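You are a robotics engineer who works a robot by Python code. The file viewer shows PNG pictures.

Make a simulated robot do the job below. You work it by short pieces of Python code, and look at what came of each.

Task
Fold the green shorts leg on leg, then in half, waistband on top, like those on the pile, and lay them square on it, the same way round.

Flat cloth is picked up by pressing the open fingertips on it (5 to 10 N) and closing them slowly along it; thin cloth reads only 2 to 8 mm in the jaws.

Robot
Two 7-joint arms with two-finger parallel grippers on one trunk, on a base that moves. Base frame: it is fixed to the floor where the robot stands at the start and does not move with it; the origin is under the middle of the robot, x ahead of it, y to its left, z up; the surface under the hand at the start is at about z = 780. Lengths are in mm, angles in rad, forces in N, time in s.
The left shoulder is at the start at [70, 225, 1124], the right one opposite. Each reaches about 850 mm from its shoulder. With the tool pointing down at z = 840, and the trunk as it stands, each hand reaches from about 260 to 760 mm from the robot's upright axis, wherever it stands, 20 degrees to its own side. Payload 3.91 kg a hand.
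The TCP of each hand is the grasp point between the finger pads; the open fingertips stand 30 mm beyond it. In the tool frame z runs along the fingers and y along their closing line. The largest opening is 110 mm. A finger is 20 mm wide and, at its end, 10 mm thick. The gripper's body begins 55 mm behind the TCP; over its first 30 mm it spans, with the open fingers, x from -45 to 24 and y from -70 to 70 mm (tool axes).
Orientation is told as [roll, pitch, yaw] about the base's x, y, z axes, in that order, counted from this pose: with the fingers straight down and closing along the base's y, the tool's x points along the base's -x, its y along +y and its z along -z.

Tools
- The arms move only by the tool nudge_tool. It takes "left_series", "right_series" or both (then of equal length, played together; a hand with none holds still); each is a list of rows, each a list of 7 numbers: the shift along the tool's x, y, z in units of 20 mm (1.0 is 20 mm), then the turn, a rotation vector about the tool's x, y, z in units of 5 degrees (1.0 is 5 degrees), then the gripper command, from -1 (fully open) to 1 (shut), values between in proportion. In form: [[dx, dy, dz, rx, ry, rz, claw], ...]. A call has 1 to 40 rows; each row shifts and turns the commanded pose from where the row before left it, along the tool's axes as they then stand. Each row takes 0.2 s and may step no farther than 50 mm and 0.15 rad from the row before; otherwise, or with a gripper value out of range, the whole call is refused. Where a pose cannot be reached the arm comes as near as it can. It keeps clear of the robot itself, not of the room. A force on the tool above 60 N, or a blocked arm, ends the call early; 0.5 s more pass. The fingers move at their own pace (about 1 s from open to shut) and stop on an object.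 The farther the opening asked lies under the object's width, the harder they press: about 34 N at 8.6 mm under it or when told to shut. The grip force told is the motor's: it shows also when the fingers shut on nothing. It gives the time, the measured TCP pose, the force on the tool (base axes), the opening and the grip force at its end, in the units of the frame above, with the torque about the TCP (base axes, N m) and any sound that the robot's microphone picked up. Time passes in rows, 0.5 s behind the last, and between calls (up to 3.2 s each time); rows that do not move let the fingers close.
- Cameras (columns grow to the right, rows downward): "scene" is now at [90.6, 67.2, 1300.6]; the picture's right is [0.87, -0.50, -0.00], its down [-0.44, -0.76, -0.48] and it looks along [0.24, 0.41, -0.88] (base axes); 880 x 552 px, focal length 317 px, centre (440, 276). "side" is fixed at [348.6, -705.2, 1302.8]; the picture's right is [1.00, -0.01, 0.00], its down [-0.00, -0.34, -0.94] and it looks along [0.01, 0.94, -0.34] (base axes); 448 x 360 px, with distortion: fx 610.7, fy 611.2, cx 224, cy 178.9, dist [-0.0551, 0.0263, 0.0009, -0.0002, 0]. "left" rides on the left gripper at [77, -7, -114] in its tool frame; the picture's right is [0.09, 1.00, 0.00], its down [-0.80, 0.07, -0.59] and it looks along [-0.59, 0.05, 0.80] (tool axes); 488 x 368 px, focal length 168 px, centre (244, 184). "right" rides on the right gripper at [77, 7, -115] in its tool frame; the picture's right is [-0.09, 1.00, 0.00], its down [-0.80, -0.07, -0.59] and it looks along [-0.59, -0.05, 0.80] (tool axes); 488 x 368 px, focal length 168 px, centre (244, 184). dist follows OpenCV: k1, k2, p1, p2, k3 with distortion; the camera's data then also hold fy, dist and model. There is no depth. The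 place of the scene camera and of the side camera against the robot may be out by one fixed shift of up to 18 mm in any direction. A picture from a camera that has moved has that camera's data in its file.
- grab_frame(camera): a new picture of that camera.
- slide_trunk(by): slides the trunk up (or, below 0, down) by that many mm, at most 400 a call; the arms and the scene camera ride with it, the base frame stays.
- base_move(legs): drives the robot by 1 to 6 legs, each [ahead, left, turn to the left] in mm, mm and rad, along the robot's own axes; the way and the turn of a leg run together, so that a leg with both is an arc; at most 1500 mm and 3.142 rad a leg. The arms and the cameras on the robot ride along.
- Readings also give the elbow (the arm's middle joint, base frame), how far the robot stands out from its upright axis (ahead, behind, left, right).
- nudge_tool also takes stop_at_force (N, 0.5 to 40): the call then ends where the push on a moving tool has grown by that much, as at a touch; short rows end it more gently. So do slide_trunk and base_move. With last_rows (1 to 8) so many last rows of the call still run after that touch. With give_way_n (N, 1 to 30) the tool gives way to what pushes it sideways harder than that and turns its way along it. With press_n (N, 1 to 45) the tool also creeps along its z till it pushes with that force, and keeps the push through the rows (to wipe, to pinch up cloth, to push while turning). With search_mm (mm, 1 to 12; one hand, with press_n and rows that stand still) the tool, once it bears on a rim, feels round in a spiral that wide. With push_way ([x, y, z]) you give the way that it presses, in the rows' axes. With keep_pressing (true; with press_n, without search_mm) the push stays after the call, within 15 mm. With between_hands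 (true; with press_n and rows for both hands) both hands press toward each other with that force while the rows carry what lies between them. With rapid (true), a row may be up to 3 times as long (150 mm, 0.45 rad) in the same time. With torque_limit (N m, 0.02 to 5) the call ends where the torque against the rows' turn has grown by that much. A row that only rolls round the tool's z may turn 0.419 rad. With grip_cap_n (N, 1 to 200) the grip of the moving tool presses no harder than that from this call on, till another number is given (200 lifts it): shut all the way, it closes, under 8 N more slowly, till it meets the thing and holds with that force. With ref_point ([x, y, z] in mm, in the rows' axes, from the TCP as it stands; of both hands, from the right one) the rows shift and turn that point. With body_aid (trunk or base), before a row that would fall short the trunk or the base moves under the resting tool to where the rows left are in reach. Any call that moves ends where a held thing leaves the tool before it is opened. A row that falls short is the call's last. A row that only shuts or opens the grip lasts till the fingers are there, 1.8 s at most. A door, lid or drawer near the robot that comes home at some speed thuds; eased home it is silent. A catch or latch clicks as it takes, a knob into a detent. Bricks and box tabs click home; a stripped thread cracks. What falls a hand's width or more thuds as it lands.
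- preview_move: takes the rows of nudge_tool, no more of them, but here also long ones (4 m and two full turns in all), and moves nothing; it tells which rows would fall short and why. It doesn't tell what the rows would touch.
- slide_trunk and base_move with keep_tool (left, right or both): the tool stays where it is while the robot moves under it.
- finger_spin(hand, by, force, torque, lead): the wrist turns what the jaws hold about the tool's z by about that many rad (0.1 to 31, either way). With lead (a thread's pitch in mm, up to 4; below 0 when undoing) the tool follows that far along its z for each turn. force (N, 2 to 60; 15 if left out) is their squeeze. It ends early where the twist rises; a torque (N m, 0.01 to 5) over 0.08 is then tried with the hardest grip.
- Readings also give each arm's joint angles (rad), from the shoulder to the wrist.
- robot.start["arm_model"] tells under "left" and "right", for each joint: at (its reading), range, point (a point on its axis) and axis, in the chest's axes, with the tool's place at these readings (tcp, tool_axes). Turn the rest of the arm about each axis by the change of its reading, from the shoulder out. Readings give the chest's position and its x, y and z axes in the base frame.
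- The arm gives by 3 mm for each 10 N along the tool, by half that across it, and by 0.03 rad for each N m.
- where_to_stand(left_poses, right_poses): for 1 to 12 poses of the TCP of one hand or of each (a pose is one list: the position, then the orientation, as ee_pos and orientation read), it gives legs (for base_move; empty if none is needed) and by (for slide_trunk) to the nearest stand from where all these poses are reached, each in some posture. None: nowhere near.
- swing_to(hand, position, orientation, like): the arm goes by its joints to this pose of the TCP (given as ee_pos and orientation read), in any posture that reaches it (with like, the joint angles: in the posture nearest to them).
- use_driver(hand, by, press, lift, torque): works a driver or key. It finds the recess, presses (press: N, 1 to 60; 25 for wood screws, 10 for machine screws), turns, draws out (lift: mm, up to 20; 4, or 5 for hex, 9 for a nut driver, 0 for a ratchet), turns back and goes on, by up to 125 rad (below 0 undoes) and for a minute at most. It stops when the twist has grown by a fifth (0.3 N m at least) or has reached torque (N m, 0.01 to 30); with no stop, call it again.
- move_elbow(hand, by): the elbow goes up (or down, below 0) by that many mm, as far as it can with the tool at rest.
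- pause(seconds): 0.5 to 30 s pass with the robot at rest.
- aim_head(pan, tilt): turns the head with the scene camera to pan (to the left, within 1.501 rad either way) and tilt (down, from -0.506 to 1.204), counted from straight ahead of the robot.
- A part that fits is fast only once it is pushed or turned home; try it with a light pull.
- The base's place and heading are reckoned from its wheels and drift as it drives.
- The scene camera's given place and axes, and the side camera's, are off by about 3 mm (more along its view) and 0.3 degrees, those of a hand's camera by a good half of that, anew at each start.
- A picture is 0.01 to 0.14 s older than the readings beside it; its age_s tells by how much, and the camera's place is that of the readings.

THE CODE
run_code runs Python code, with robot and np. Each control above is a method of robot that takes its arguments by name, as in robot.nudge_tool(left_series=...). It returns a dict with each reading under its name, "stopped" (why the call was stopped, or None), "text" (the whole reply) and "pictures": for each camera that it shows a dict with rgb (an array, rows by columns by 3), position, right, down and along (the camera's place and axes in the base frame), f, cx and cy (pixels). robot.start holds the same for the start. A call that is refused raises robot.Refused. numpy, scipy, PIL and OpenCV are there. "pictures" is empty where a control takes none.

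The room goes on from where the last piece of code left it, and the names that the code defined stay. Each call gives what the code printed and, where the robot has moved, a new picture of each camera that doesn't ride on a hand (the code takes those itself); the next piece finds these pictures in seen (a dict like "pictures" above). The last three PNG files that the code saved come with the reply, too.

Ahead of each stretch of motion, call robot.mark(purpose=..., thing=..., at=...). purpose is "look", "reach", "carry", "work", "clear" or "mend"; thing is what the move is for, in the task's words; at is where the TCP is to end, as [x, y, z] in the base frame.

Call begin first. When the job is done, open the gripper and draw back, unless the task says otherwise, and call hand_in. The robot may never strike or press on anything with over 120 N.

Request:
begin()

```text
The code runs in /workdir/runs/start0.
clock: 0.0
left_ee_pos: [365.3, 494.1, 1022.4]
left_orientation: [-0.002, 0.002, 0.0]
left_ft_force: [0.0, 0.0, 0.0]
left_moment: [0.0, 0.0, 0.0]
left_gripper_width: 110.0
left_grip_force: 0.1
left_joint angles: [0.098, 2.346, -0.229, 1.85, -1.227, 0.709, 1.847]
left_elbow: [69.0, 443.0, 1331.0]
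right_ee_pos: [438.4, 68.2, 1094.6]
right_orientation: [-0.002, 0.0, 0.0]
right_ft_force: [0.0, 0.0, 0.0]
right_moment: [0.0, 0.0, 0.0]
right_gripper_width: 110.0
right_grip_force: 0.1
right_joint angles: [2.768, -0.143, -2.328, 1.562, -0.475, 1.176, -2.775]
right_elbow: [191.0, -168.0, 1393.0]
trunk travel left (down, up): [-619.0, 321.0]
robot x, y, heading: [1.9, -2.3, 0.001]
stands out: [490.0, 260.0, 560.0, 280.0]
chest position: [3.3, 2.6, 1123.6]
chest axes: [[1.0, 0.0, -0.003], [0.0, 1.0, -0.0023], [0.003, 0.0023, 1.0]]
head pan, tilt: [1.049, 1.07]
at 0 s; pictures: scene, side
```

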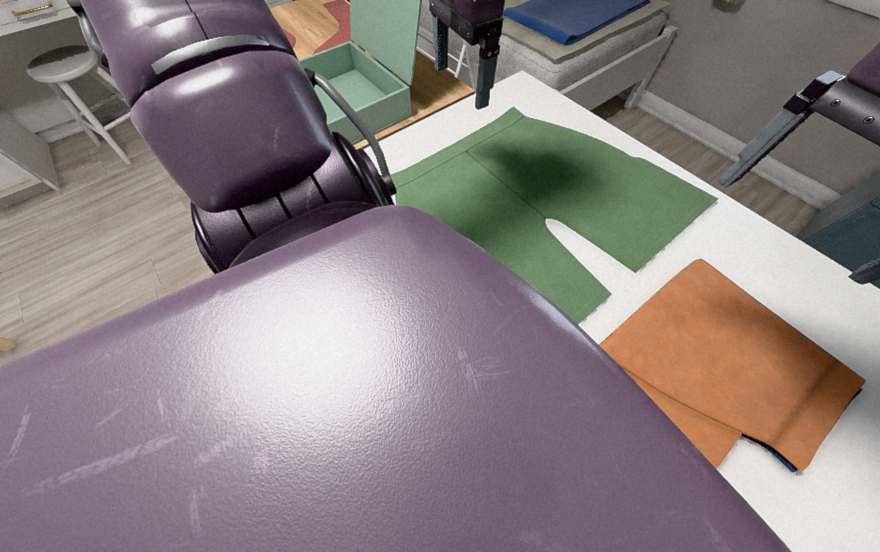

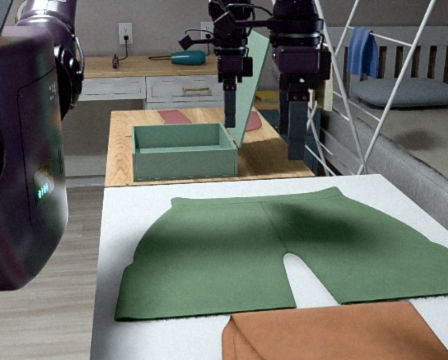

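```python
import numpy as np, cv2
from PIL import Image
print(robot.start.keys())
for k,v in robot.start.items():
    if k not in('pictures','text'): print(k, v)
P={}
for c in ['scene','side','left','right']:
    r=robot.grab_frame(camera=c)
    p=r['pictures'][c]; P[c]=p
    print(c,{k:v for k,v in p.items() if k!='rgb'})
def save(name,rgb,s=1):
    im=Image.fromarray(np.asarray(rgb).astype(np.uint8))
    if s!=1: im=im.resize((int(im.width*s),int(im.height*s)),Image.LANCZOS)
    im.save(name)
save('l.png',P['left']['rgb'],2);save('r.png',P['right']['rgb'],2);save('s.png',P['side']['rgb'],2.5)
```

```text
dict_keys(['stopped', 'text', 'clock', 'left_ee_pos', 'left_orientation', 'left_ft_force', 'left_moment', 'left_gripper_width', 'left_grip_force', 'left_joint angles', 'left_elbow', 'right_ee_pos', 'right_orientation', 'right_ft_force', 'right_moment', 'right_gripper_width', 'right_grip_force', 'right_joint angles', 'right_elbow', 'trunk travel left (down, up)', 'robot x, y, heading', 'stands out', 'chest position', 'chest axes', 'head pan, tilt', 'pictures', 'arm_model'])
stopped None
clock 0.0
left_ee_pos [365.3, 494.1, 1022.4]
left_orientation [-0.002, 0.002, 0.0]
left_ft_force [0.0, 0.0, 0.0]
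left_moment [0.0, 0.0, 0.0]
left_gripper_width 110.0
left_grip_force 0.1
left_joint angles [0.098, 2.346, -0.229, 1.85, -1.227, 0.709, 1.847]
left_elbow [69.0, 443.0, 1331.0]
right_ee_pos [438.4, 68.2, 1094.6]
right_orientation [-0.002, 0.0, 0.0]
right_ft_force [0.0, 0.0, 0.0]
right_moment [0.0, 0.0, 0.0]
right_gripper_width 110.0
right_grip_force 0.1
right_joint angles [2.768, -0.143, -2.328, 1.562, -0.475, 1.176, -2.775]
right_elbow [191.0, -168.0, 1393.0]
trunk travel left (down, up) [-619.0, 321.0]
robot x, y, heading [1.9, -2.3, 0.001]
stands out [490.0, 260.0, 560.0, 280.0]
chest position [3.3, 2.6, 1123.6]
chest axes [[1.0, 0.0, -0.003], [0.0, 1.0, -0.0023], [0.003, 0.0023, 1.0]]
head pan, tilt [1.049, 1.07]
arm_model {'left': {'at': [0.09774, 2.34572, -0.22846, 1.84935, -1.22627, 0.70843, 1.84656], 'range': [[-1.15192, 2.96706], [-0.40143, 2.56563], [-2.56563, 2.56563], [0.03491, 2.51327], [-1.46608, 1.46608], [-2.00713, 2.00713], [-3.00197, 3.00197]], 'point': [[66.7, 152.4, 0.7], [66.7, 222.4, 0.9], [60.4, 286.5, 63.7], [65.3, 439.4, 209.0], [344.9, 441.6, 150.2], [358.4, 488.7, 93.4], [358.6, 488.9, 38.4]], 'axis': [[0.0, -1.0, -0.0023], [0.9949, -0.0002, 0.1005], [0.0703, -0.7128, -0.6978], [-0.1555, 0.6832, -0.7135], [-0.2033, -0.7289, -0.6537], [-0.9624, 0.2716, -0.0035], [-0.0045, -0.0029, 1.0]], 'slides': [False, False, False, False, False, False, False], 'tcp': [359.2, 489.2, -96.6], 'tool_axes': [[-1.0, -0.0006, -0.0045], [-0.0006, 1.0, 0.0029], [0.0045, 0.0029, -1.0]]}, 'right': {'at': [2.76722, -0.14347, -2.3274, 1.5619, -0.47438, 1.17565, -2.7756], 'range': [[-1.15192, 2.96706], [-0.40143, 2.56563], [-2.56563, 2.56563], [0.03491, 2.51327], [-1.46608, 1.46608], [-2.00713, 2.00713], [-3.00197, 3.00197]], 'point': [[66.7, -157.6, 0.0], [66.7, -227.6, -0.1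], [99.0, -215.0, 82.9], [186.5, -171.0, 269.7], [366.0, 37.4, 192.5], [430.8, 62.3, 164.1], [431.1, 62.5, 109.1]], 'axis': [[0.0, -1.0, -0.0023], [0.9318, 0.0009, -0.3629], [0.3592, 0.1408, 0.9226], [-0.7132, 0.679, 0.174], [0.3538, 0.1345, 0.9256], [-0.3581, 0.9337, 0.0013], [0.006, 0.0037, -1.0]], 'slides': [False, False, False, False, False, False, False], 'tcp': [431.9, 63.0, -25.9], 'tool_axes': [[-1.0, -0.0002, -0.006], [-0.0002, 1.0, 0.0037], [0.006, 0.0037, -1.0]]}}
scene {'position': array([  90.6,   67.2, 1300.6]), 'right': array([ 0.8672, -0.498 , -0.0014]), 'down': array([-0.438 , -0.7615, -0.4778]), 'along': array([ 0.2369,  0.415 , -0.8784]), 'f': 316.8, 'cx': 440.0, 'cy': 276.0, 'age_s': 0.037}
side {'position': array([ 348.6, -705.2, 1302.8]), 'right': array([ 1.    , -0.0095,  0.    ]), 'down': array([-0.0032, -0.3371, -0.9414]), 'along': array([ 0.0089,  0.9414, -0.3372]), 'f': 610.7, 'cx': 224.0, 'cy': 178.9, 'fy': 611.2, 'dist': array([-0.0551,  0.0263,  0.0009, -0.0002,  0.    ]), 'model': 'radial', 'age_s': 0.092}
left {'position': array([ 288.9,  487.2, 1136.1]), 'right': array([-0.0877,  0.9962, -0.0018]), 'down': array([0.8019, 0.0717, 0.5932]), 'along': array([ 0.5911,  0.0506, -0.805 ]), 'f': 167.6, 'cx': 244.0, 'cy': 184.0, 'age_s': 0.017}
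right {'position': array([ 361.8,   75.5, 1209.4]), 'right': array([ 8.87e-02,  9.96e-01, -9.00e-04]), 'down': array([ 0.801 , -0.0708,  0.5945]), 'along': array([ 0.5921, -0.0535, -0.8041]), 'f': 167.6, 'cx': 244.0, 'cy': 184.0, 'age_s': 0.039}
at 0 s; pictures: l.png, r.png, s.png
```

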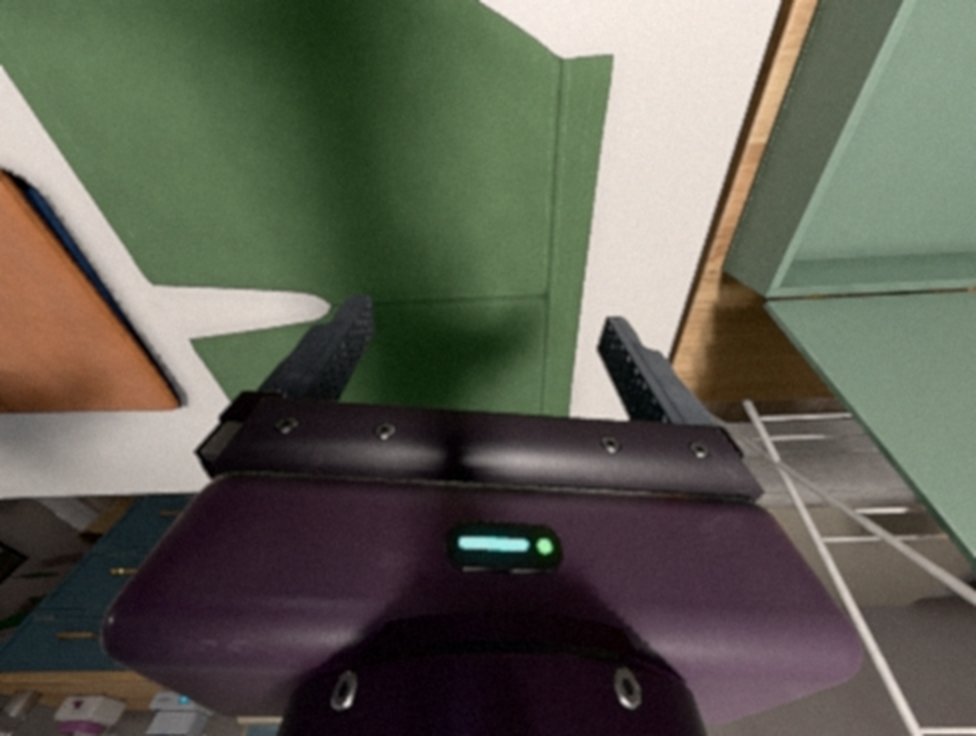

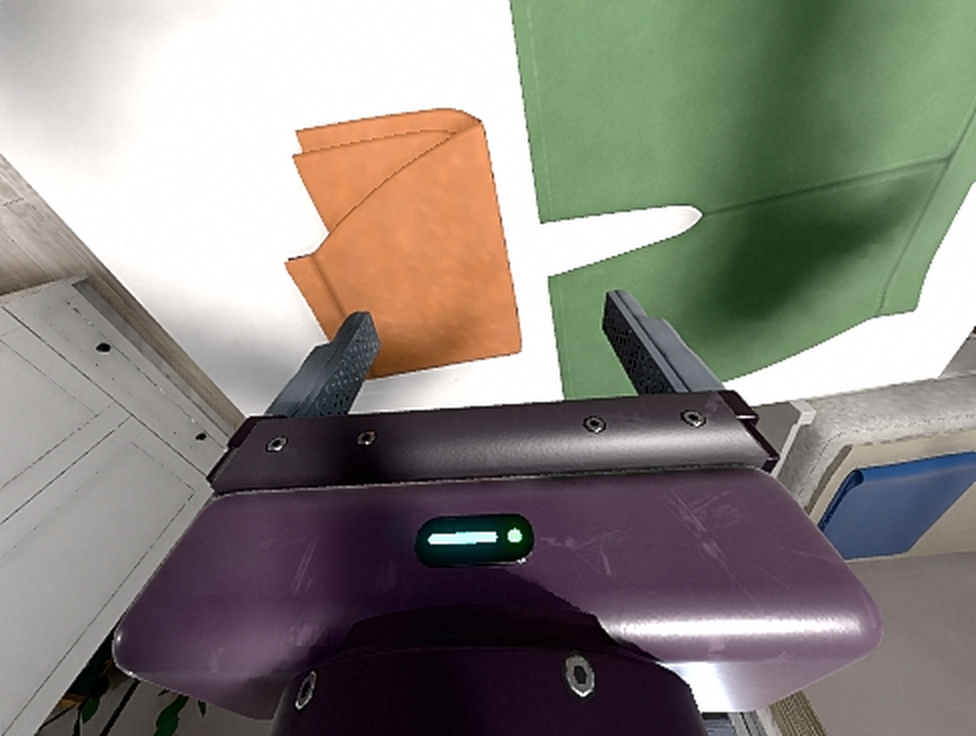

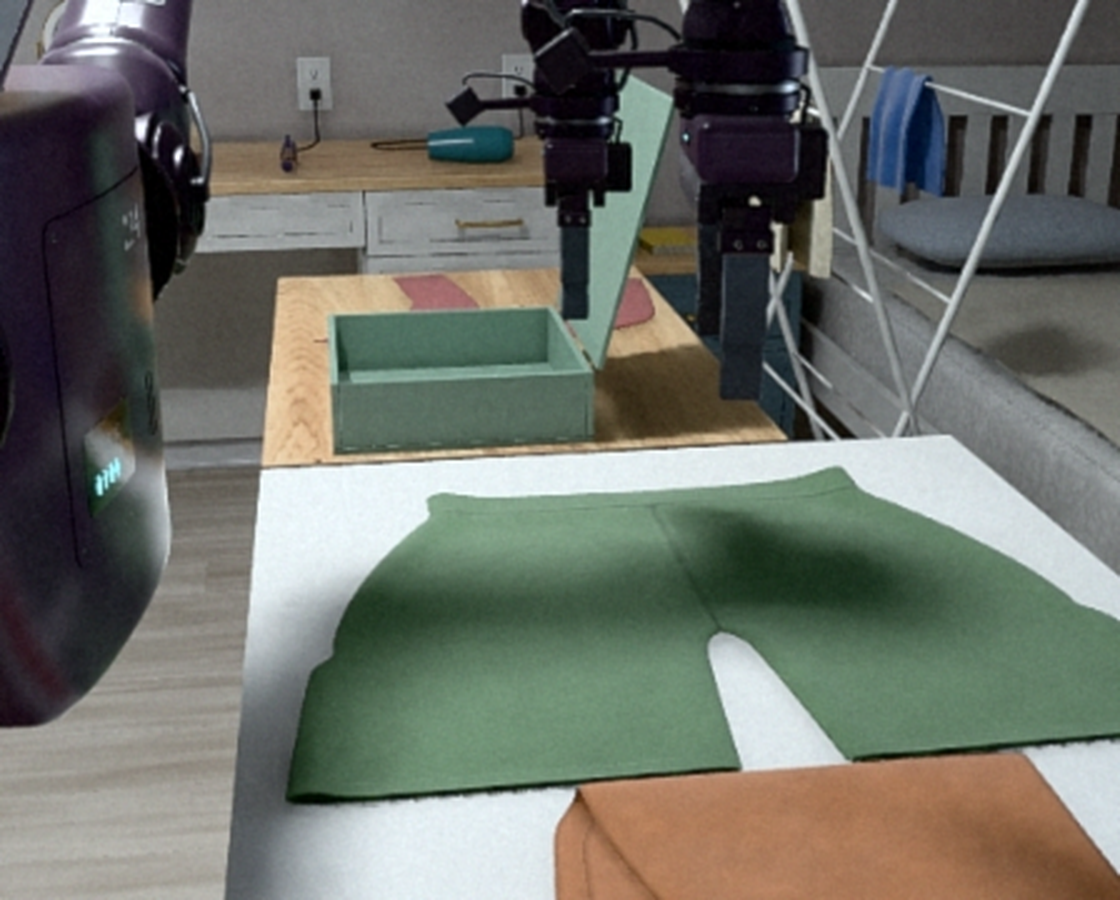

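```python
def proj(p,X):
    X=np.asarray(X,float); d=X-p['position']
    x=d@p['right'];y=d@p['down'];z=d@p['along']
    a=x/z;b=y/z
    if 'dist' in p:
        k1,k2,p1,p2,k3=p['dist'];r2=a*a+b*b
        g=1+k1*r2+k2*r2**2+k3*r2**3
        a,b=a*g+2*p1*a*b+p2*(r2+2*a*a), b*g+p1*(r2+2*b*b)+2*p2*a*b
    u=p['cx']+p['f']*a; v=p['cy']+p.get('fy',p['f'])*b
    u=np.where(z>1,u,-1e4)
    return np.stack([u,v],-1)
def ray(p,u,v):
    a=(u-p['cx'])/p['f'];b=(v-p['cy'])/p.get('fy',p['f'])
    if 'dist' in p:
        K=np.array([[p['f'],0,p['cx']],[0,p['fy'],p['cy']],[0,0,1]])
        a,b=cv2.undistortPoints(np.array([[[u,v]]],float),K,p['dist'])[0,0]
    d=a*p['right']+b*p['down']+p['along'];return d/np.linalg.norm(d)
def hit(p,u,v,z=780):
    d=ray(p,u,v);return p['position']+d*(z-p['position'][2])/d[2]
def tri(obs):
    A=np.zeros((3,3));b=np.zeros(3)
    for p,u,v in obs:
        d=ray(p,u,v);M=np.eye(3)-np.outer(d,d);A+=M;b+=M@p['position']
    X=np.linalg.solve(A,b)
    return X,[np.round(proj(p,X)-[u,v],1) for p,u,v in obs]
def ortho(p,z=780,xr=(100,850),yr=(-350,700),s=1.0,grid=True):
    # picture: up = +x, left = +y
    xs=np.arange(xr[1],xr[0],-1/s);ys=np.arange(yr[1],yr[0],-1/s)
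    Y,X=np.meshgrid(ys,xs);W=np.stack([X,Y,np.full_like(X,z)],-1)
    uv=proj(p,W).astype(np.float32)-0.5
    im=cv2.remap(np.asarray(p['rgb']).astype(np.uint8),uv[...,0],uv[...,1],cv2.INTER_CUBIC)
    im=np.ascontiguousarray(im)
    if grid:
        ov=im.copy()
        for x in range(int(np.ceil(xr[0]/50)*50),xr[1],50):
            r=int(round((xr[1]-x)*s));cv2.line(ov,(0,r),(im.shape[1],r),(255,255,0) if x%100 else (255,0,0),1)
        for y in range(int(np.ceil(yr[0]/50)*50),yr[1],50):
            c=int(round((yr[1]-y)*s));cv2.line(ov,(c,0),(c,im.shape[0]),(255,255,0) if y%100 else (255,0,0),1)
        im=cv2.addWeighted(ov,0.3,im,0.7,0)
        for x in range(int(np.ceil(xr[0]/100)*100),xr[1],100):
            r=int(round((xr[1]-x)*s));cv2.putText(im,str(x),(2,r-2),0,0.45,(0,0,255),1)
        for y in range(int(np.ceil(yr[0]/100)*100),yr[1],100):
            c=int(round((yr[1]-y)*s));cv2.putText(im,str(y),(c+2,12),0,0.45,(0,0,255),1)
    return im
save('o1.png',ortho(P['scene']));save('o2.png',ortho(P['right']));save('o3.png',ortho(P['left']))
```

```text
at 0 s; pictures: o1.png, o2.png, o3.png
```

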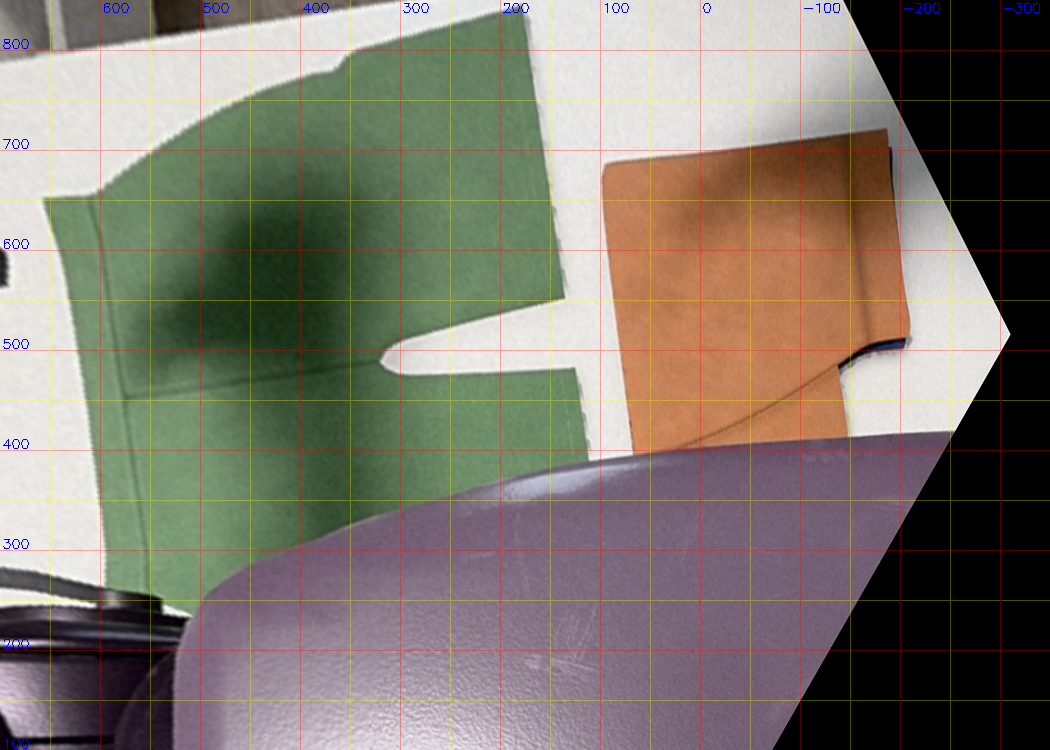

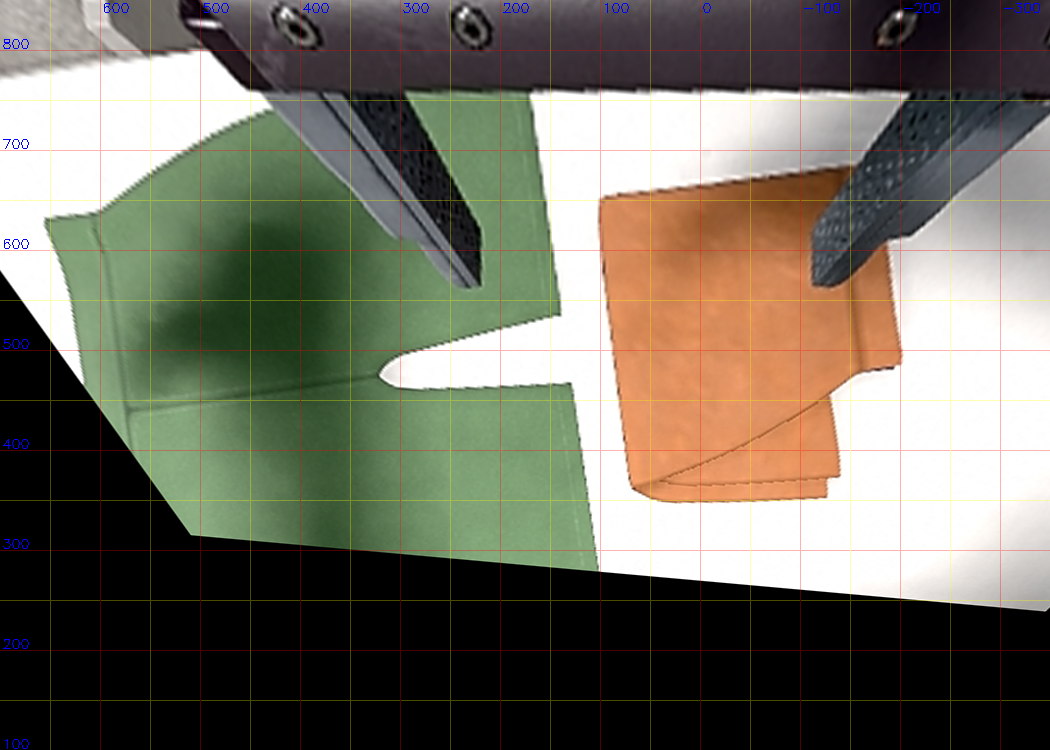

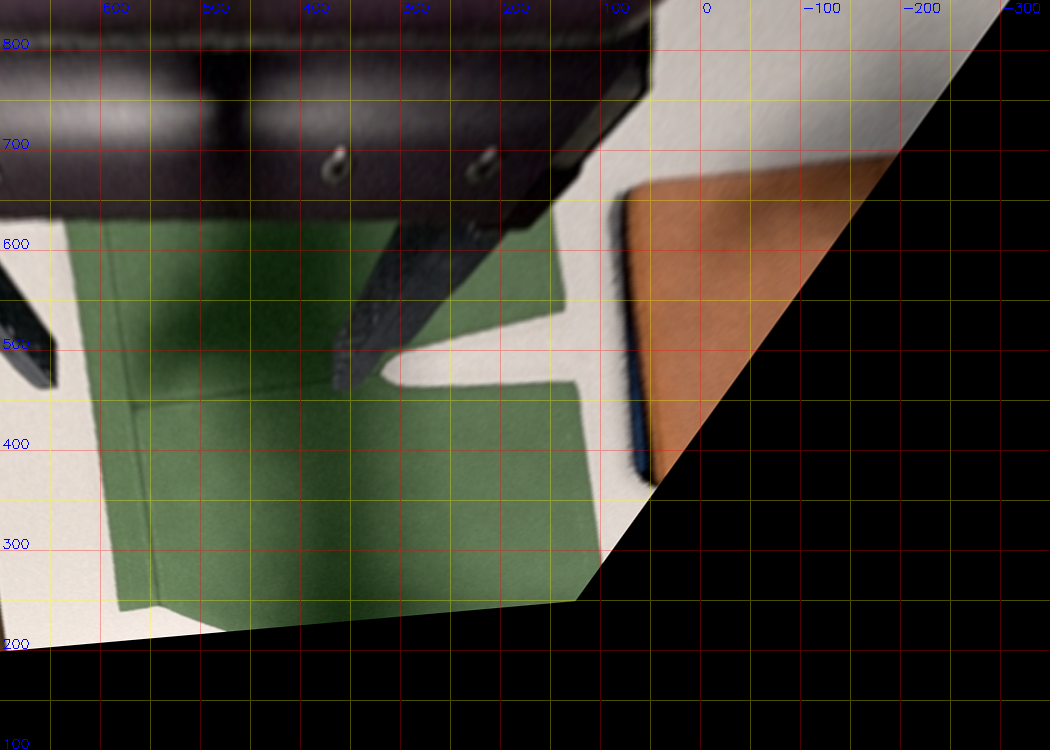

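```python
def avg(c,n=5):
    ps=[robot.grab_frame(camera=c)['pictures'][c] for i in range(n)]
    p=dict(ps[-1]);p['rgb']=np.mean([q['rgb'].astype(float) for q in ps],0).round().astype(np.uint8);return p
P={c:avg(c) for c in ['scene','side','left','right']}
P0=dict(P)
def crop(p,u0,v0,u1,v1,s=4,step=20):
    im=np.asarray(p['rgb'])[v0:v1,u0:u1]
    im=cv2.resize(im,None,fx=s,fy=s,interpolation=cv2.INTER_CUBIC)
    for u in range(int(np.ceil(u0/step)*step),u1,step):
        c=int((u-u0)*s);cv2.line(im,(c,0),(c,8),(255,0,0),1);cv2.putText(im,str(u),(c+1,20),0,0.4,(255,0,0),1)
    for v in range(int(np.ceil(v0/step)*step),v1,step):
        c=int((v-v0)*s);cv2.line(im,(0,c),(8,c),(255,0,0),1);cv2.putText(im,str(v),(9,c+4),0,0.4,(255,0,0),1)
    return im
save('a.png',crop(P['scene'],580,240,880,500,4))
save('b.png',crop(P['right'],120,30,380,210,5))
save('c.png',ortho(P['side'],xr=(50,900),yr=(-100,900)))
```

```text
at 0 s; pictures: a.png, b.png, c.png
```

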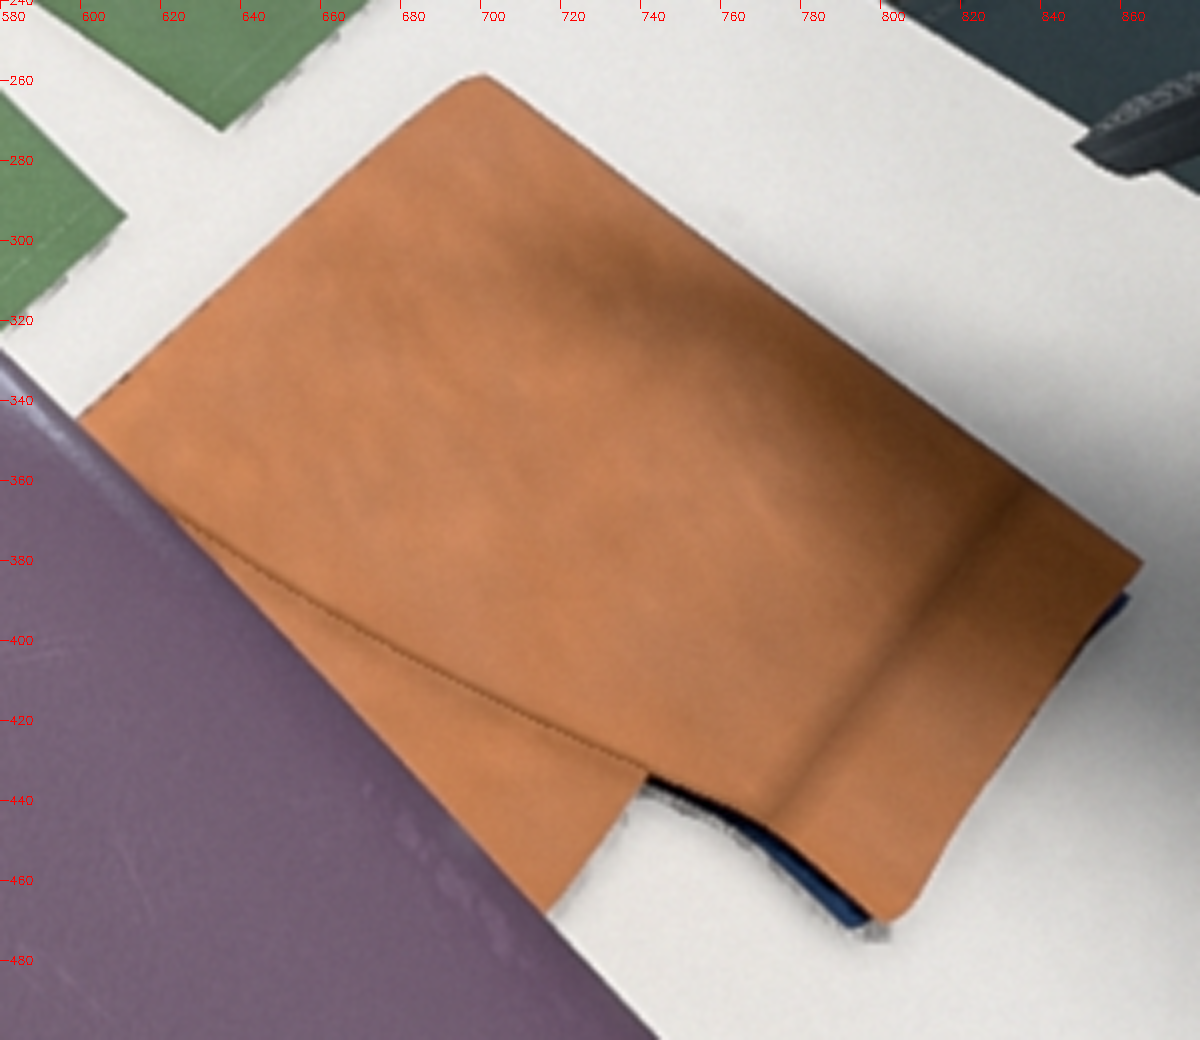

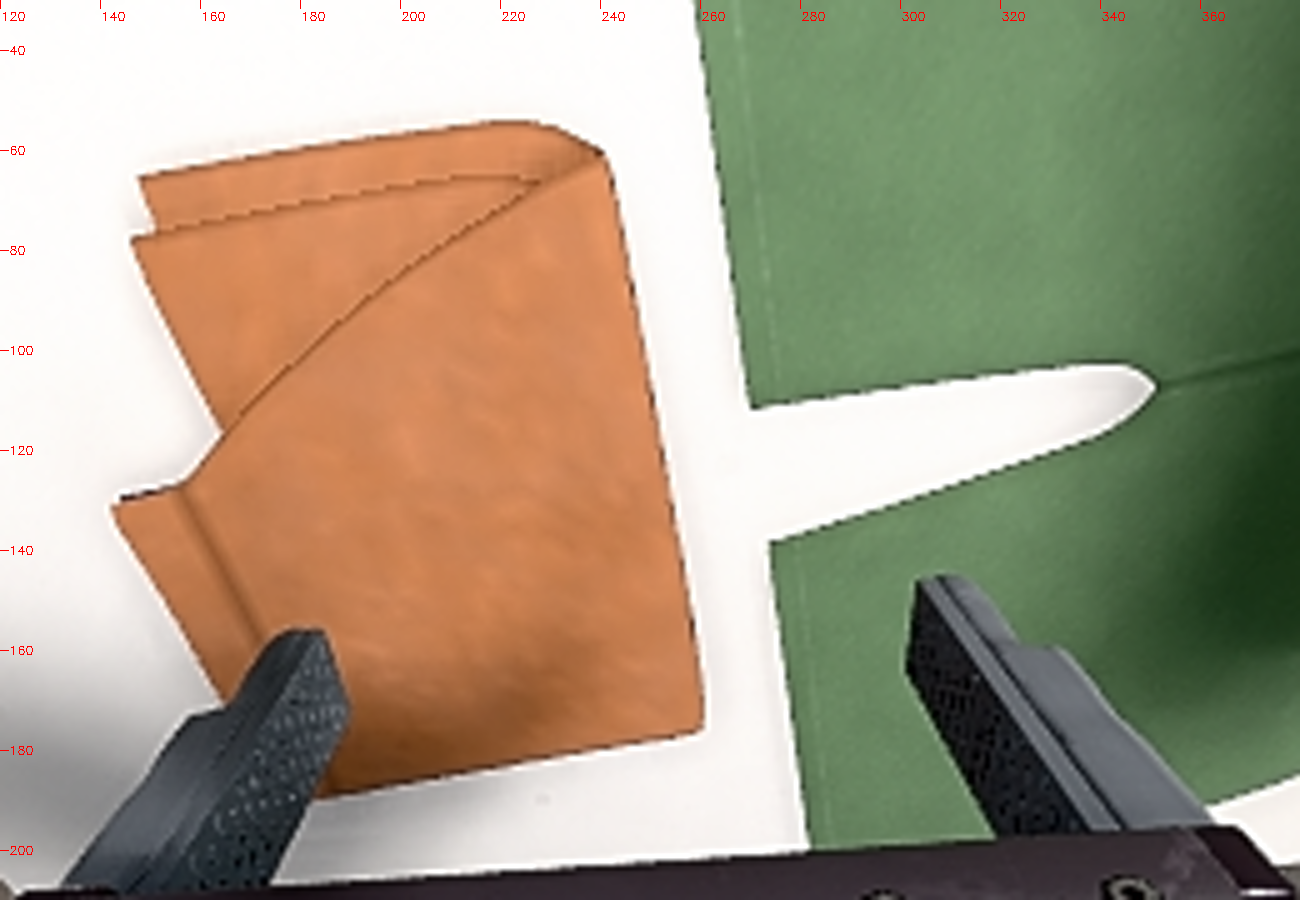

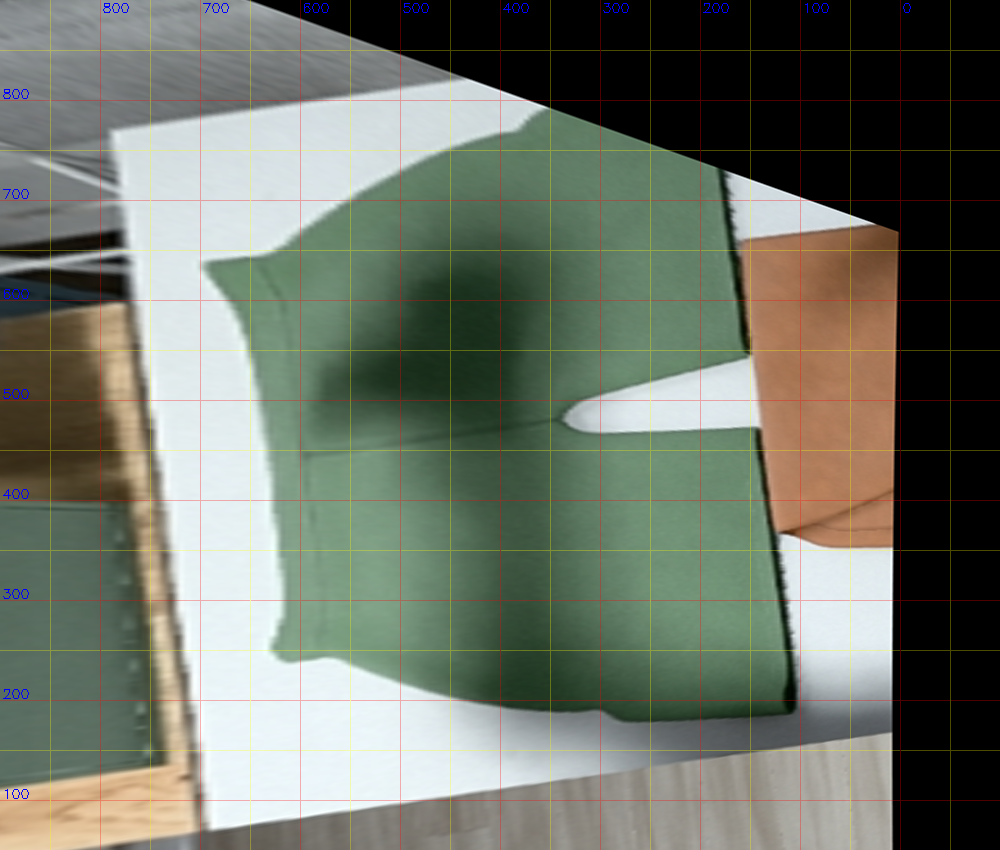

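```python
from scipy.optimize import least_squares
from scipy.spatial.transform import Rotation as Rot
F={'A':{'scene':(611.5,293.8),'right':(270,111.8),'left':(76,142),'side':(295.2,307.2)},
'B':{'scene':(635.3,272.8),'right':(273.8,138.2),'left':(95.3,169.7),'side':(338.5,303)},
'C':{'scene':(546,219),'right':(351.2,107.2),'left':(165.5,152),'side':(288,252.5)},
'D':{'scene':(467,152),'right':(473.5,78.5),'left':(273.5,147.5),'side':(261.5,202)},
'Wfar':{'scene':(513.5,107.5),'right':(458,155),'side':(334.5,186.3)},
'pile_foldfar':{'scene':(701,258.7),'right':(260.5,176),'left':(89.5,203.5),'side':(409.5,302)},
'pile_foldnear':{'right':(240.5,60.5),'side':(231.5,315)},
'pile_waistnear':{'scene':(803,470.5),'right':(142,131)},
'pile_cross':{'scene':(742,433),'right':(164.5,116)},
}
names=list(F)
def shifted(p,d):
    q=dict(p);q['position']=p['position']+d;return q
def res(x):
    r=[]
    for i,n in enumerate(names):
        for c,uv in F[n].items():
            p=P[c]
            if c=='scene':p=shifted(p,x[:3])
            if c=='side':p=shifted(p,x[3:6])
            r+=list(proj(p,x[6+3*i:9+3*i])-uv)
    r+=list(x[:6]/15)
    return np.array(r)
x0=np.concatenate([np.zeros(6)]+[hit(P['right'],*F[n]['right']) for n in names])
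s=least_squares(res,x0);print(np.round(s.x[:6],1),np.abs(s.fun).max())
th=np.radians(8.1);U=np.array([np.cos(th),np.sin(th),0]);V=np.array([-np.sin(th),np.cos(th),0]);Z=np.array([0,0,1.])
def uv(X):X=np.asarray(X);return np.round([X@U,X@V,X[2]],1)
def W(u,v,z):return u*U+v*V+z*Z
for i,n in enumerate(names):print(n,np.round(s.x[6+3*i:9+3*i],1),uv(s.x[6+3*i:9+3*i]))
SH={'scene':s.x[:3],'side':s.x[3:6]}
sc=shifted(P['scene'],SH['scene']);sd=shifted(P['side'],SH['side'])
print('far hem',uv(hit(sc,718,199.5,784)),'near hem',uv(hit(sd,115,319,784)),'near waist',uv(hit(P['left'],306.5,27.5,786)))
print('pile waist far',uv(hit(sc,865.5,380.7,805)),'hem1',uv(hit(P['right'],146,77.5,800)),'hem2',uv(hit(P['right'],147.6,65.2,796)))
print('table',uv(hit(sd,90.5,358)),uv(hit(sd,104.5,188)),uv(hit(sd,380,174)))
```

```text
[-6.7  5.8 -9.8 -4.3 -1.8 -6.7] 0.8423889183109452
A [465.7 129.2 782.2] [479.3  62.3 782.2]
B [535.5 140.  781.8] [549.9  63.1 781.8]
C [473.9 320.9 780.9] [514.4 250.9 780.9]
D [439.  566.  783.6] [514.3 498.5 783.6]
Wfar [616.8 632.4 796.7] [699.7 539.1 796.7]
pile_foldfar [635.4  99.3 806.7] [643.1   8.7 806.7]
pile_foldnear [362.3  68.3 806.2] [368.3  16.6 806.2]
pile_waistnear [ 476.6 -181.4  811.5] [ 446.3 -246.7  811.5]
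pile_cross [ 447.9 -114.9  810.6] [ 427.2 -176.8  810.6]
far hem [833.   63.6 784. ] near hem [197.5  66.1 784. ] near waist [319.  539.1 786. ]
pile waist far [ 642.2 -256.6  805. ] hem1 [ 350.7 -180.5  800. ] hem2 [ 332.5 -167.5  796. ]
table [164.9 -21.8 780. ] [163.2 655.2 780. ] [860.3 652.8 780. ]
at 0 s; pictures: none, as the robot has not moved
```

```python
R0=np.diag([-1.,1,-1])
def Rof(o):return Rot.from_euler('xyz',o).as_matrix()@R0
def Oof(R):return Rot.from_matrix(R@R0.T).as_euler('xyz')
def pose(p,yaw,tu=0,tv=0):
    # yaw (deg) from table axes; tu: wrist leans to +u, tv: wrist leans to +v (deg)
    R=Rot.from_rotvec(np.radians(tu)*V-np.radians(tv)*U).as_matrix()@Rot.from_euler('z',th+np.radians(yaw)).as_matrix()@R0
    return np.asarray(p,float),R
def pl(pr):return [float(a) for a in list(pr[0])+list(Oof(pr[1]))]
for yl,yr in [(90,90),(-90,90),(90,-90),(-90,-90)]:
    r=robot.where_to_stand(left_poses=[pl(pose(W(692,520,810),yl))],right_poses=[pl(pose(W(820,80,810),yr))])
    print(yl,yr,r['text'])
AM=robot.start['arm_model']
def fk(side,q,full=False):
    m=AM[side];T=np.eye(4);pts=[]
    for i in range(7):
        a=np.array(m['axis'][i]);a=a/np.linalg.norm(a);p=np.array(m['point'][i])
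        pts.append((T@np.r_[p,1])[:3])
        Ri=Rot.from_rotvec(a*(q[i]-m['at'][i])).as_matrix();Ti=np.eye(4);Ti[:3,:3]=Ri;Ti[:3,3]=p-Ri@p
        T=T@Ti
    pos=(T@np.r_[m['tcp'],1])[:3];R=T[:3,:3]@np.array(m['tool_axes']).T
    return (pos,R,np.array(pts)) if full else (pos,R)
for sdn in ['left','right']:
    for e in [0.035,0.3,0.6,1,2.51]:
        q=np.zeros(7);q[3]=e
        pos,R,pts=fk(sdn,q,True);print(sdn,e,np.linalg.norm(pts[5]-pts[1]).round(),pos.round())
    print(fk(sdn,np.zeros(7),True))
```

```text
90 90 legs: [[150.0, 300.0, 0.0], [0.0, 0.0, 0.262]]
by: -100.0
-90 90 legs: [[150.0, 300.0, 0.0], [0.0, 0.0, 0.262]]
by: -100.0
90 -90 legs: [[150.0, 300.0, 0.0], [0.0, 0.0, 0.262]]
by: -100.0
-90 -90 legs: [[150.0, 300.0, 0.0], [0.0, 0.0, 0.262]]
by: -100.0
left 0.035 661.0 [  88.  224. -849.]
left 0.3 659.0 [ 233.  224. -830.]
left 0.6 643.0 [ 383.  224. -763.]
left 1 599.0 [ 541.  224. -612.]
left 2.51 250.0 [427. 222. 134.]
(array([  69.21812501,  224.32253655, -849.12681407]), array([[-1.00000585e+00,  2.36909486e-04,  2.97723460e-03],
       [ 2.31032094e-04,  1.00000145e+00,  2.40726803e-03],
       [-2.97493505e-03,  2.41065998e-03, -1.00000700e+00]]), array([[ 6.67000000e+01,  1.52400000e+02,  7.00000000e-01],
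       [ 6.67038058e+01,  2.22400000e+02,  8.99813864e-01],
       [ 6.69984386e+01,  2.22646933e+02, -8.90567991e+01],
       [ 8.75859830e+01,  2.23124900e+02, -2.99034023e+02],
       [ 6.84119199e+01,  2.23834791e+02, -5.84113470e+02],
       [ 6.86861105e+01,  2.24013360e+02, -6.59125422e+02],
       [ 6.88237745e+01,  2.24089049e+02, -7.14125925e+02]]))
right 0.035 660.0 [  89. -226. -850.]
right 0.3 659.0 [ 233. -226. -831.]
right 0.6 643.0 [ 383. -226. -764.]
right 1 599.0 [ 541. -226. -613.]
right 2.51 250.0 [ 427. -228.  133.]
(array([  69.30952778, -225.85334591, -850.10413007]), array([[-1.00001327e+00,  7.47342075e-05,  3.08172763e-03],
       [ 5.90947967e-05,  1.00000460e+00,  2.12783930e-03],
       [-3.08084785e-03,  2.12924142e-03, -1.00001783e+00]]), array([[ 6.67000000e+01, -1.57600000e+02,  0.00000000e+00],
       [ 6.67223070e+01, -2.27599729e+02, -2.17774347e-01],
       [ 6.70028661e+01, -2.27463639e+02, -9.01674979e+01],
       [ 8.76794535e+01, -2.26977202e+02, -3.00069218e+02],
       [ 6.84650370e+01, -2.26403381e+02, -5.85097509e+02],
       [ 6.87047371e+01, -2.26250662e+02, -6.60101038e+02],
       [ 6.89034944e+01, -2.26141107e+02, -7.15101751e+02]]))
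at 0 s; pictures: scene, side
```

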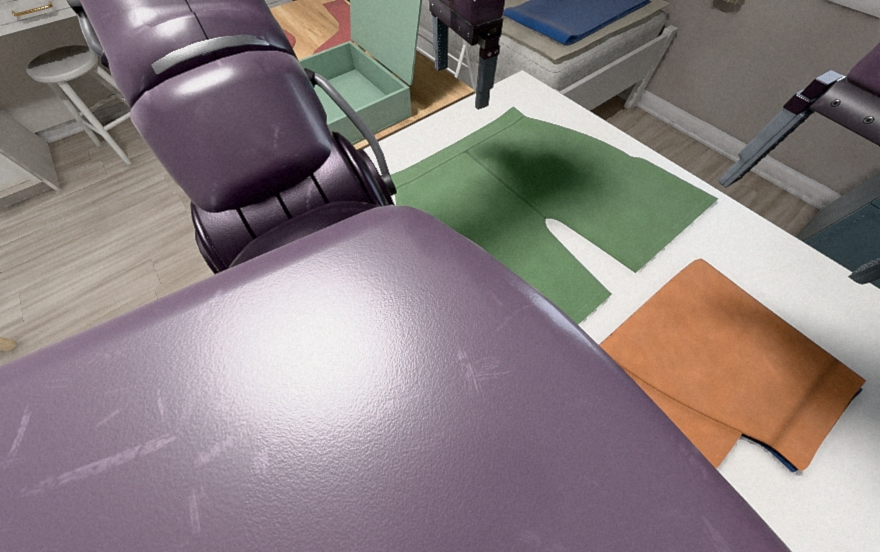

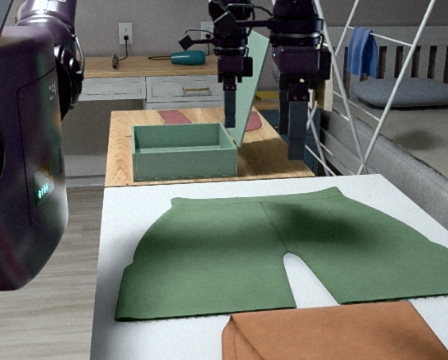

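```python
robot.mark(purpose="look",thing="green shorts and pile",at=[438,68,1095])
r=robot.aim_head(pan=-0.1,tilt=1.1)
print(r['text'])
S1=avg('scene');print({k:v for k,v in S1.items() if k!='rgb'})
def orthoT(p,z=783,ur=(100,900),vr=(-350,700),s=1.0,grid=True,marks=()):
    us=np.arange(ur[1],ur[0],-1/s);vs=np.arange(vr[1],vr[0],-1/s)
    Vv,Uu=np.meshgrid(vs,us);Wd=Uu[...,None]*U+Vv[...,None]*V+z*Z
    m=proj(p,Wd).astype(np.float32)-0.5
    im=np.ascontiguousarray(cv2.remap(np.asarray(p['rgb']).astype(np.uint8),m[...,0],m[...,1],cv2.INTER_CUBIC))
    if grid:
        ov=im.copy()
        for x in range(int(np.ceil(ur[0]/50)*50),ur[1],50):
            r=int(round((ur[1]-x)*s));cv2.line(ov,(0,r),(im.shape[1],r),(255,255,0) if x%100 else (255,0,0),1)
        for y in range(int(np.ceil(vr[0]/50)*50),vr[1],50):
            c=int(round((vr[1]-y)*s));cv2.line(ov,(c,0),(c,im.shape[0]),(255,255,0) if y%100 else (255,0,0),1)
        im=cv2.addWeighted(ov,0.25,im,0.75,0)
        st=100 if s<1.8 else 50
        for x in range(int(np.ceil(ur[0]/st)*st),ur[1],st):
            r=int(round((ur[1]-x)*s));cv2.putText(im,str(x),(2,r-2),0,0.45,(0,0,255),1)
        for y in range(int(np.ceil(vr[0]/st)*st),vr[1],st):
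            c=int(round((vr[1]-y)*s));cv2.putText(im,str(y),(c+2,12),0,0.45,(0,0,255),1)
    for a,b in marks:
        cv2.drawMarker(im,(int(round((vr[1]-b)*s)),int(round((ur[1]-a)*s))),(255,0,255),cv2.MARKER_CROSS,10,1)
    return im
GM=[(479.3,62.3),(549.9,63.1),(514.4,250.9),(514.3,498.5),(833,63.6),(197.5,63),(319,539),(707,540)]
save('a.png',orthoT(shifted(S1,SH['scene']),marks=GM,s=1.2))
```

```text
clock: 1.8
left_ee_pos: [365.3, 494.1, 1022.4]
left_orientation: [-0.004, 0.002, 0.0]
left_ft_force: [2.3, 0.0, 0.6]
left_moment: [0.02, 0.33, 0.01]
left_gripper_width: 110.0
left_grip_force: 0.1
left_joint angles: [0.096, 2.346, -0.229, 1.848, -1.227, 0.71, 1.845]
left_elbow: [70.0, 443.0, 1331.0]
right_ee_pos: [438.3, 68.1, 1094.6]
right_orientation: [-0.002, 0.0, 0.0]
right_ft_force: [-0.3, -0.7, 0.7]
right_moment: [-0.05, -0.1, -0.13]
right_gripper_width: 110.0
right_grip_force: 0.0
right_joint angles: [2.768, -0.145, -2.328, 1.562, -0.475, 1.176, -2.775]
right_elbow: [191.0, -167.0, 1393.0]
trunk travel left (down, up): [-619.0, 321.0]
robot x, y, heading: [1.9, -2.3, 0.001]
stands out: [490.0, 260.0, 560.0, 280.0]
chest position: [3.4, 2.6, 1123.6]
chest axes: [[1.0, 0.0, -0.003], [0.0, 1.0, -0.0023], [0.003, 0.0023, 1.0]]
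head pan, tilt: [-0.099, 1.1]
{'position': array([ 124.9,   -4. , 1298.5]), 'right': array([-0.0991, -0.9951,  0.0026]), 'down': array([-0.8876,  0.0872, -0.4523]), 'along': array([ 0.4498, -0.0471, -0.8919]), 'f': 316.8, 'cx': 440.0, 'cy': 276.0, 'age_s': 0.046}
at 2 s; pictures: scene, side, a.png
```

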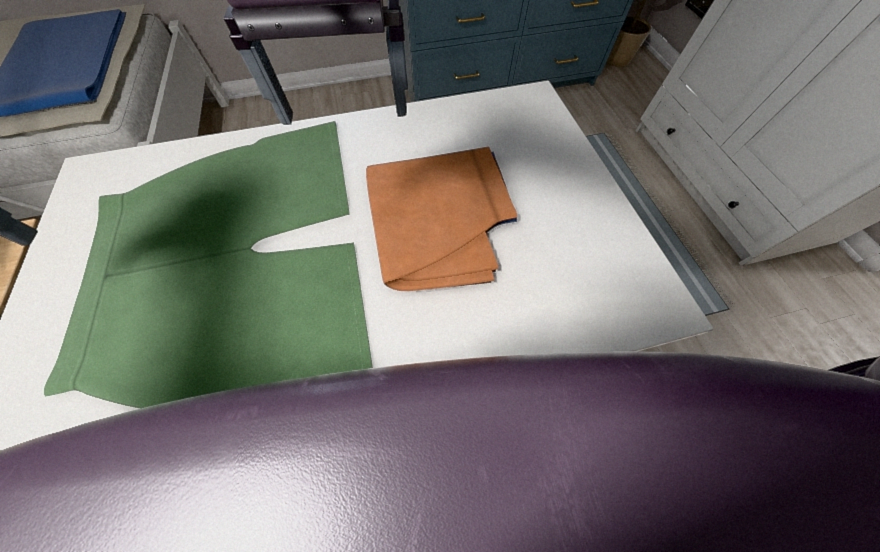

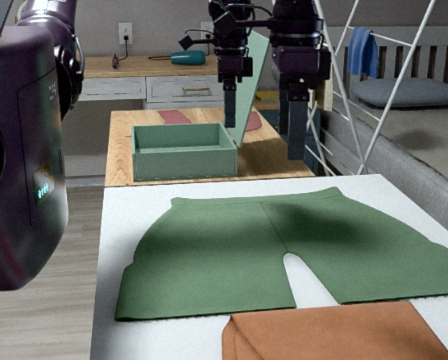

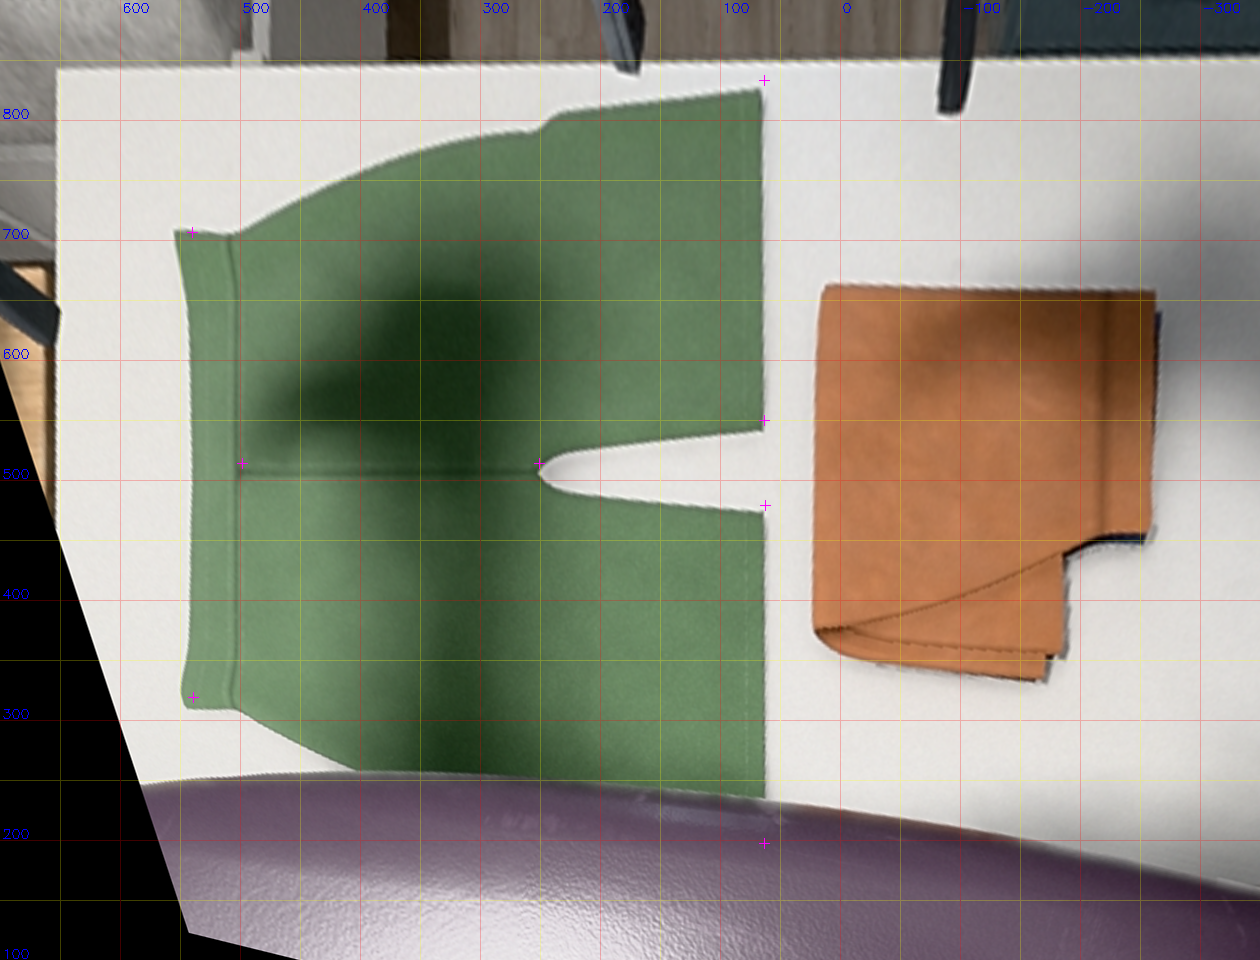

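```python
save('a.png',crop(S1,30,70,380,410,3.5))
save('b.png',crop(S1,330,60,730,350,3.5))
```

```text
at 2 s; pictures: a.png, b.png
```

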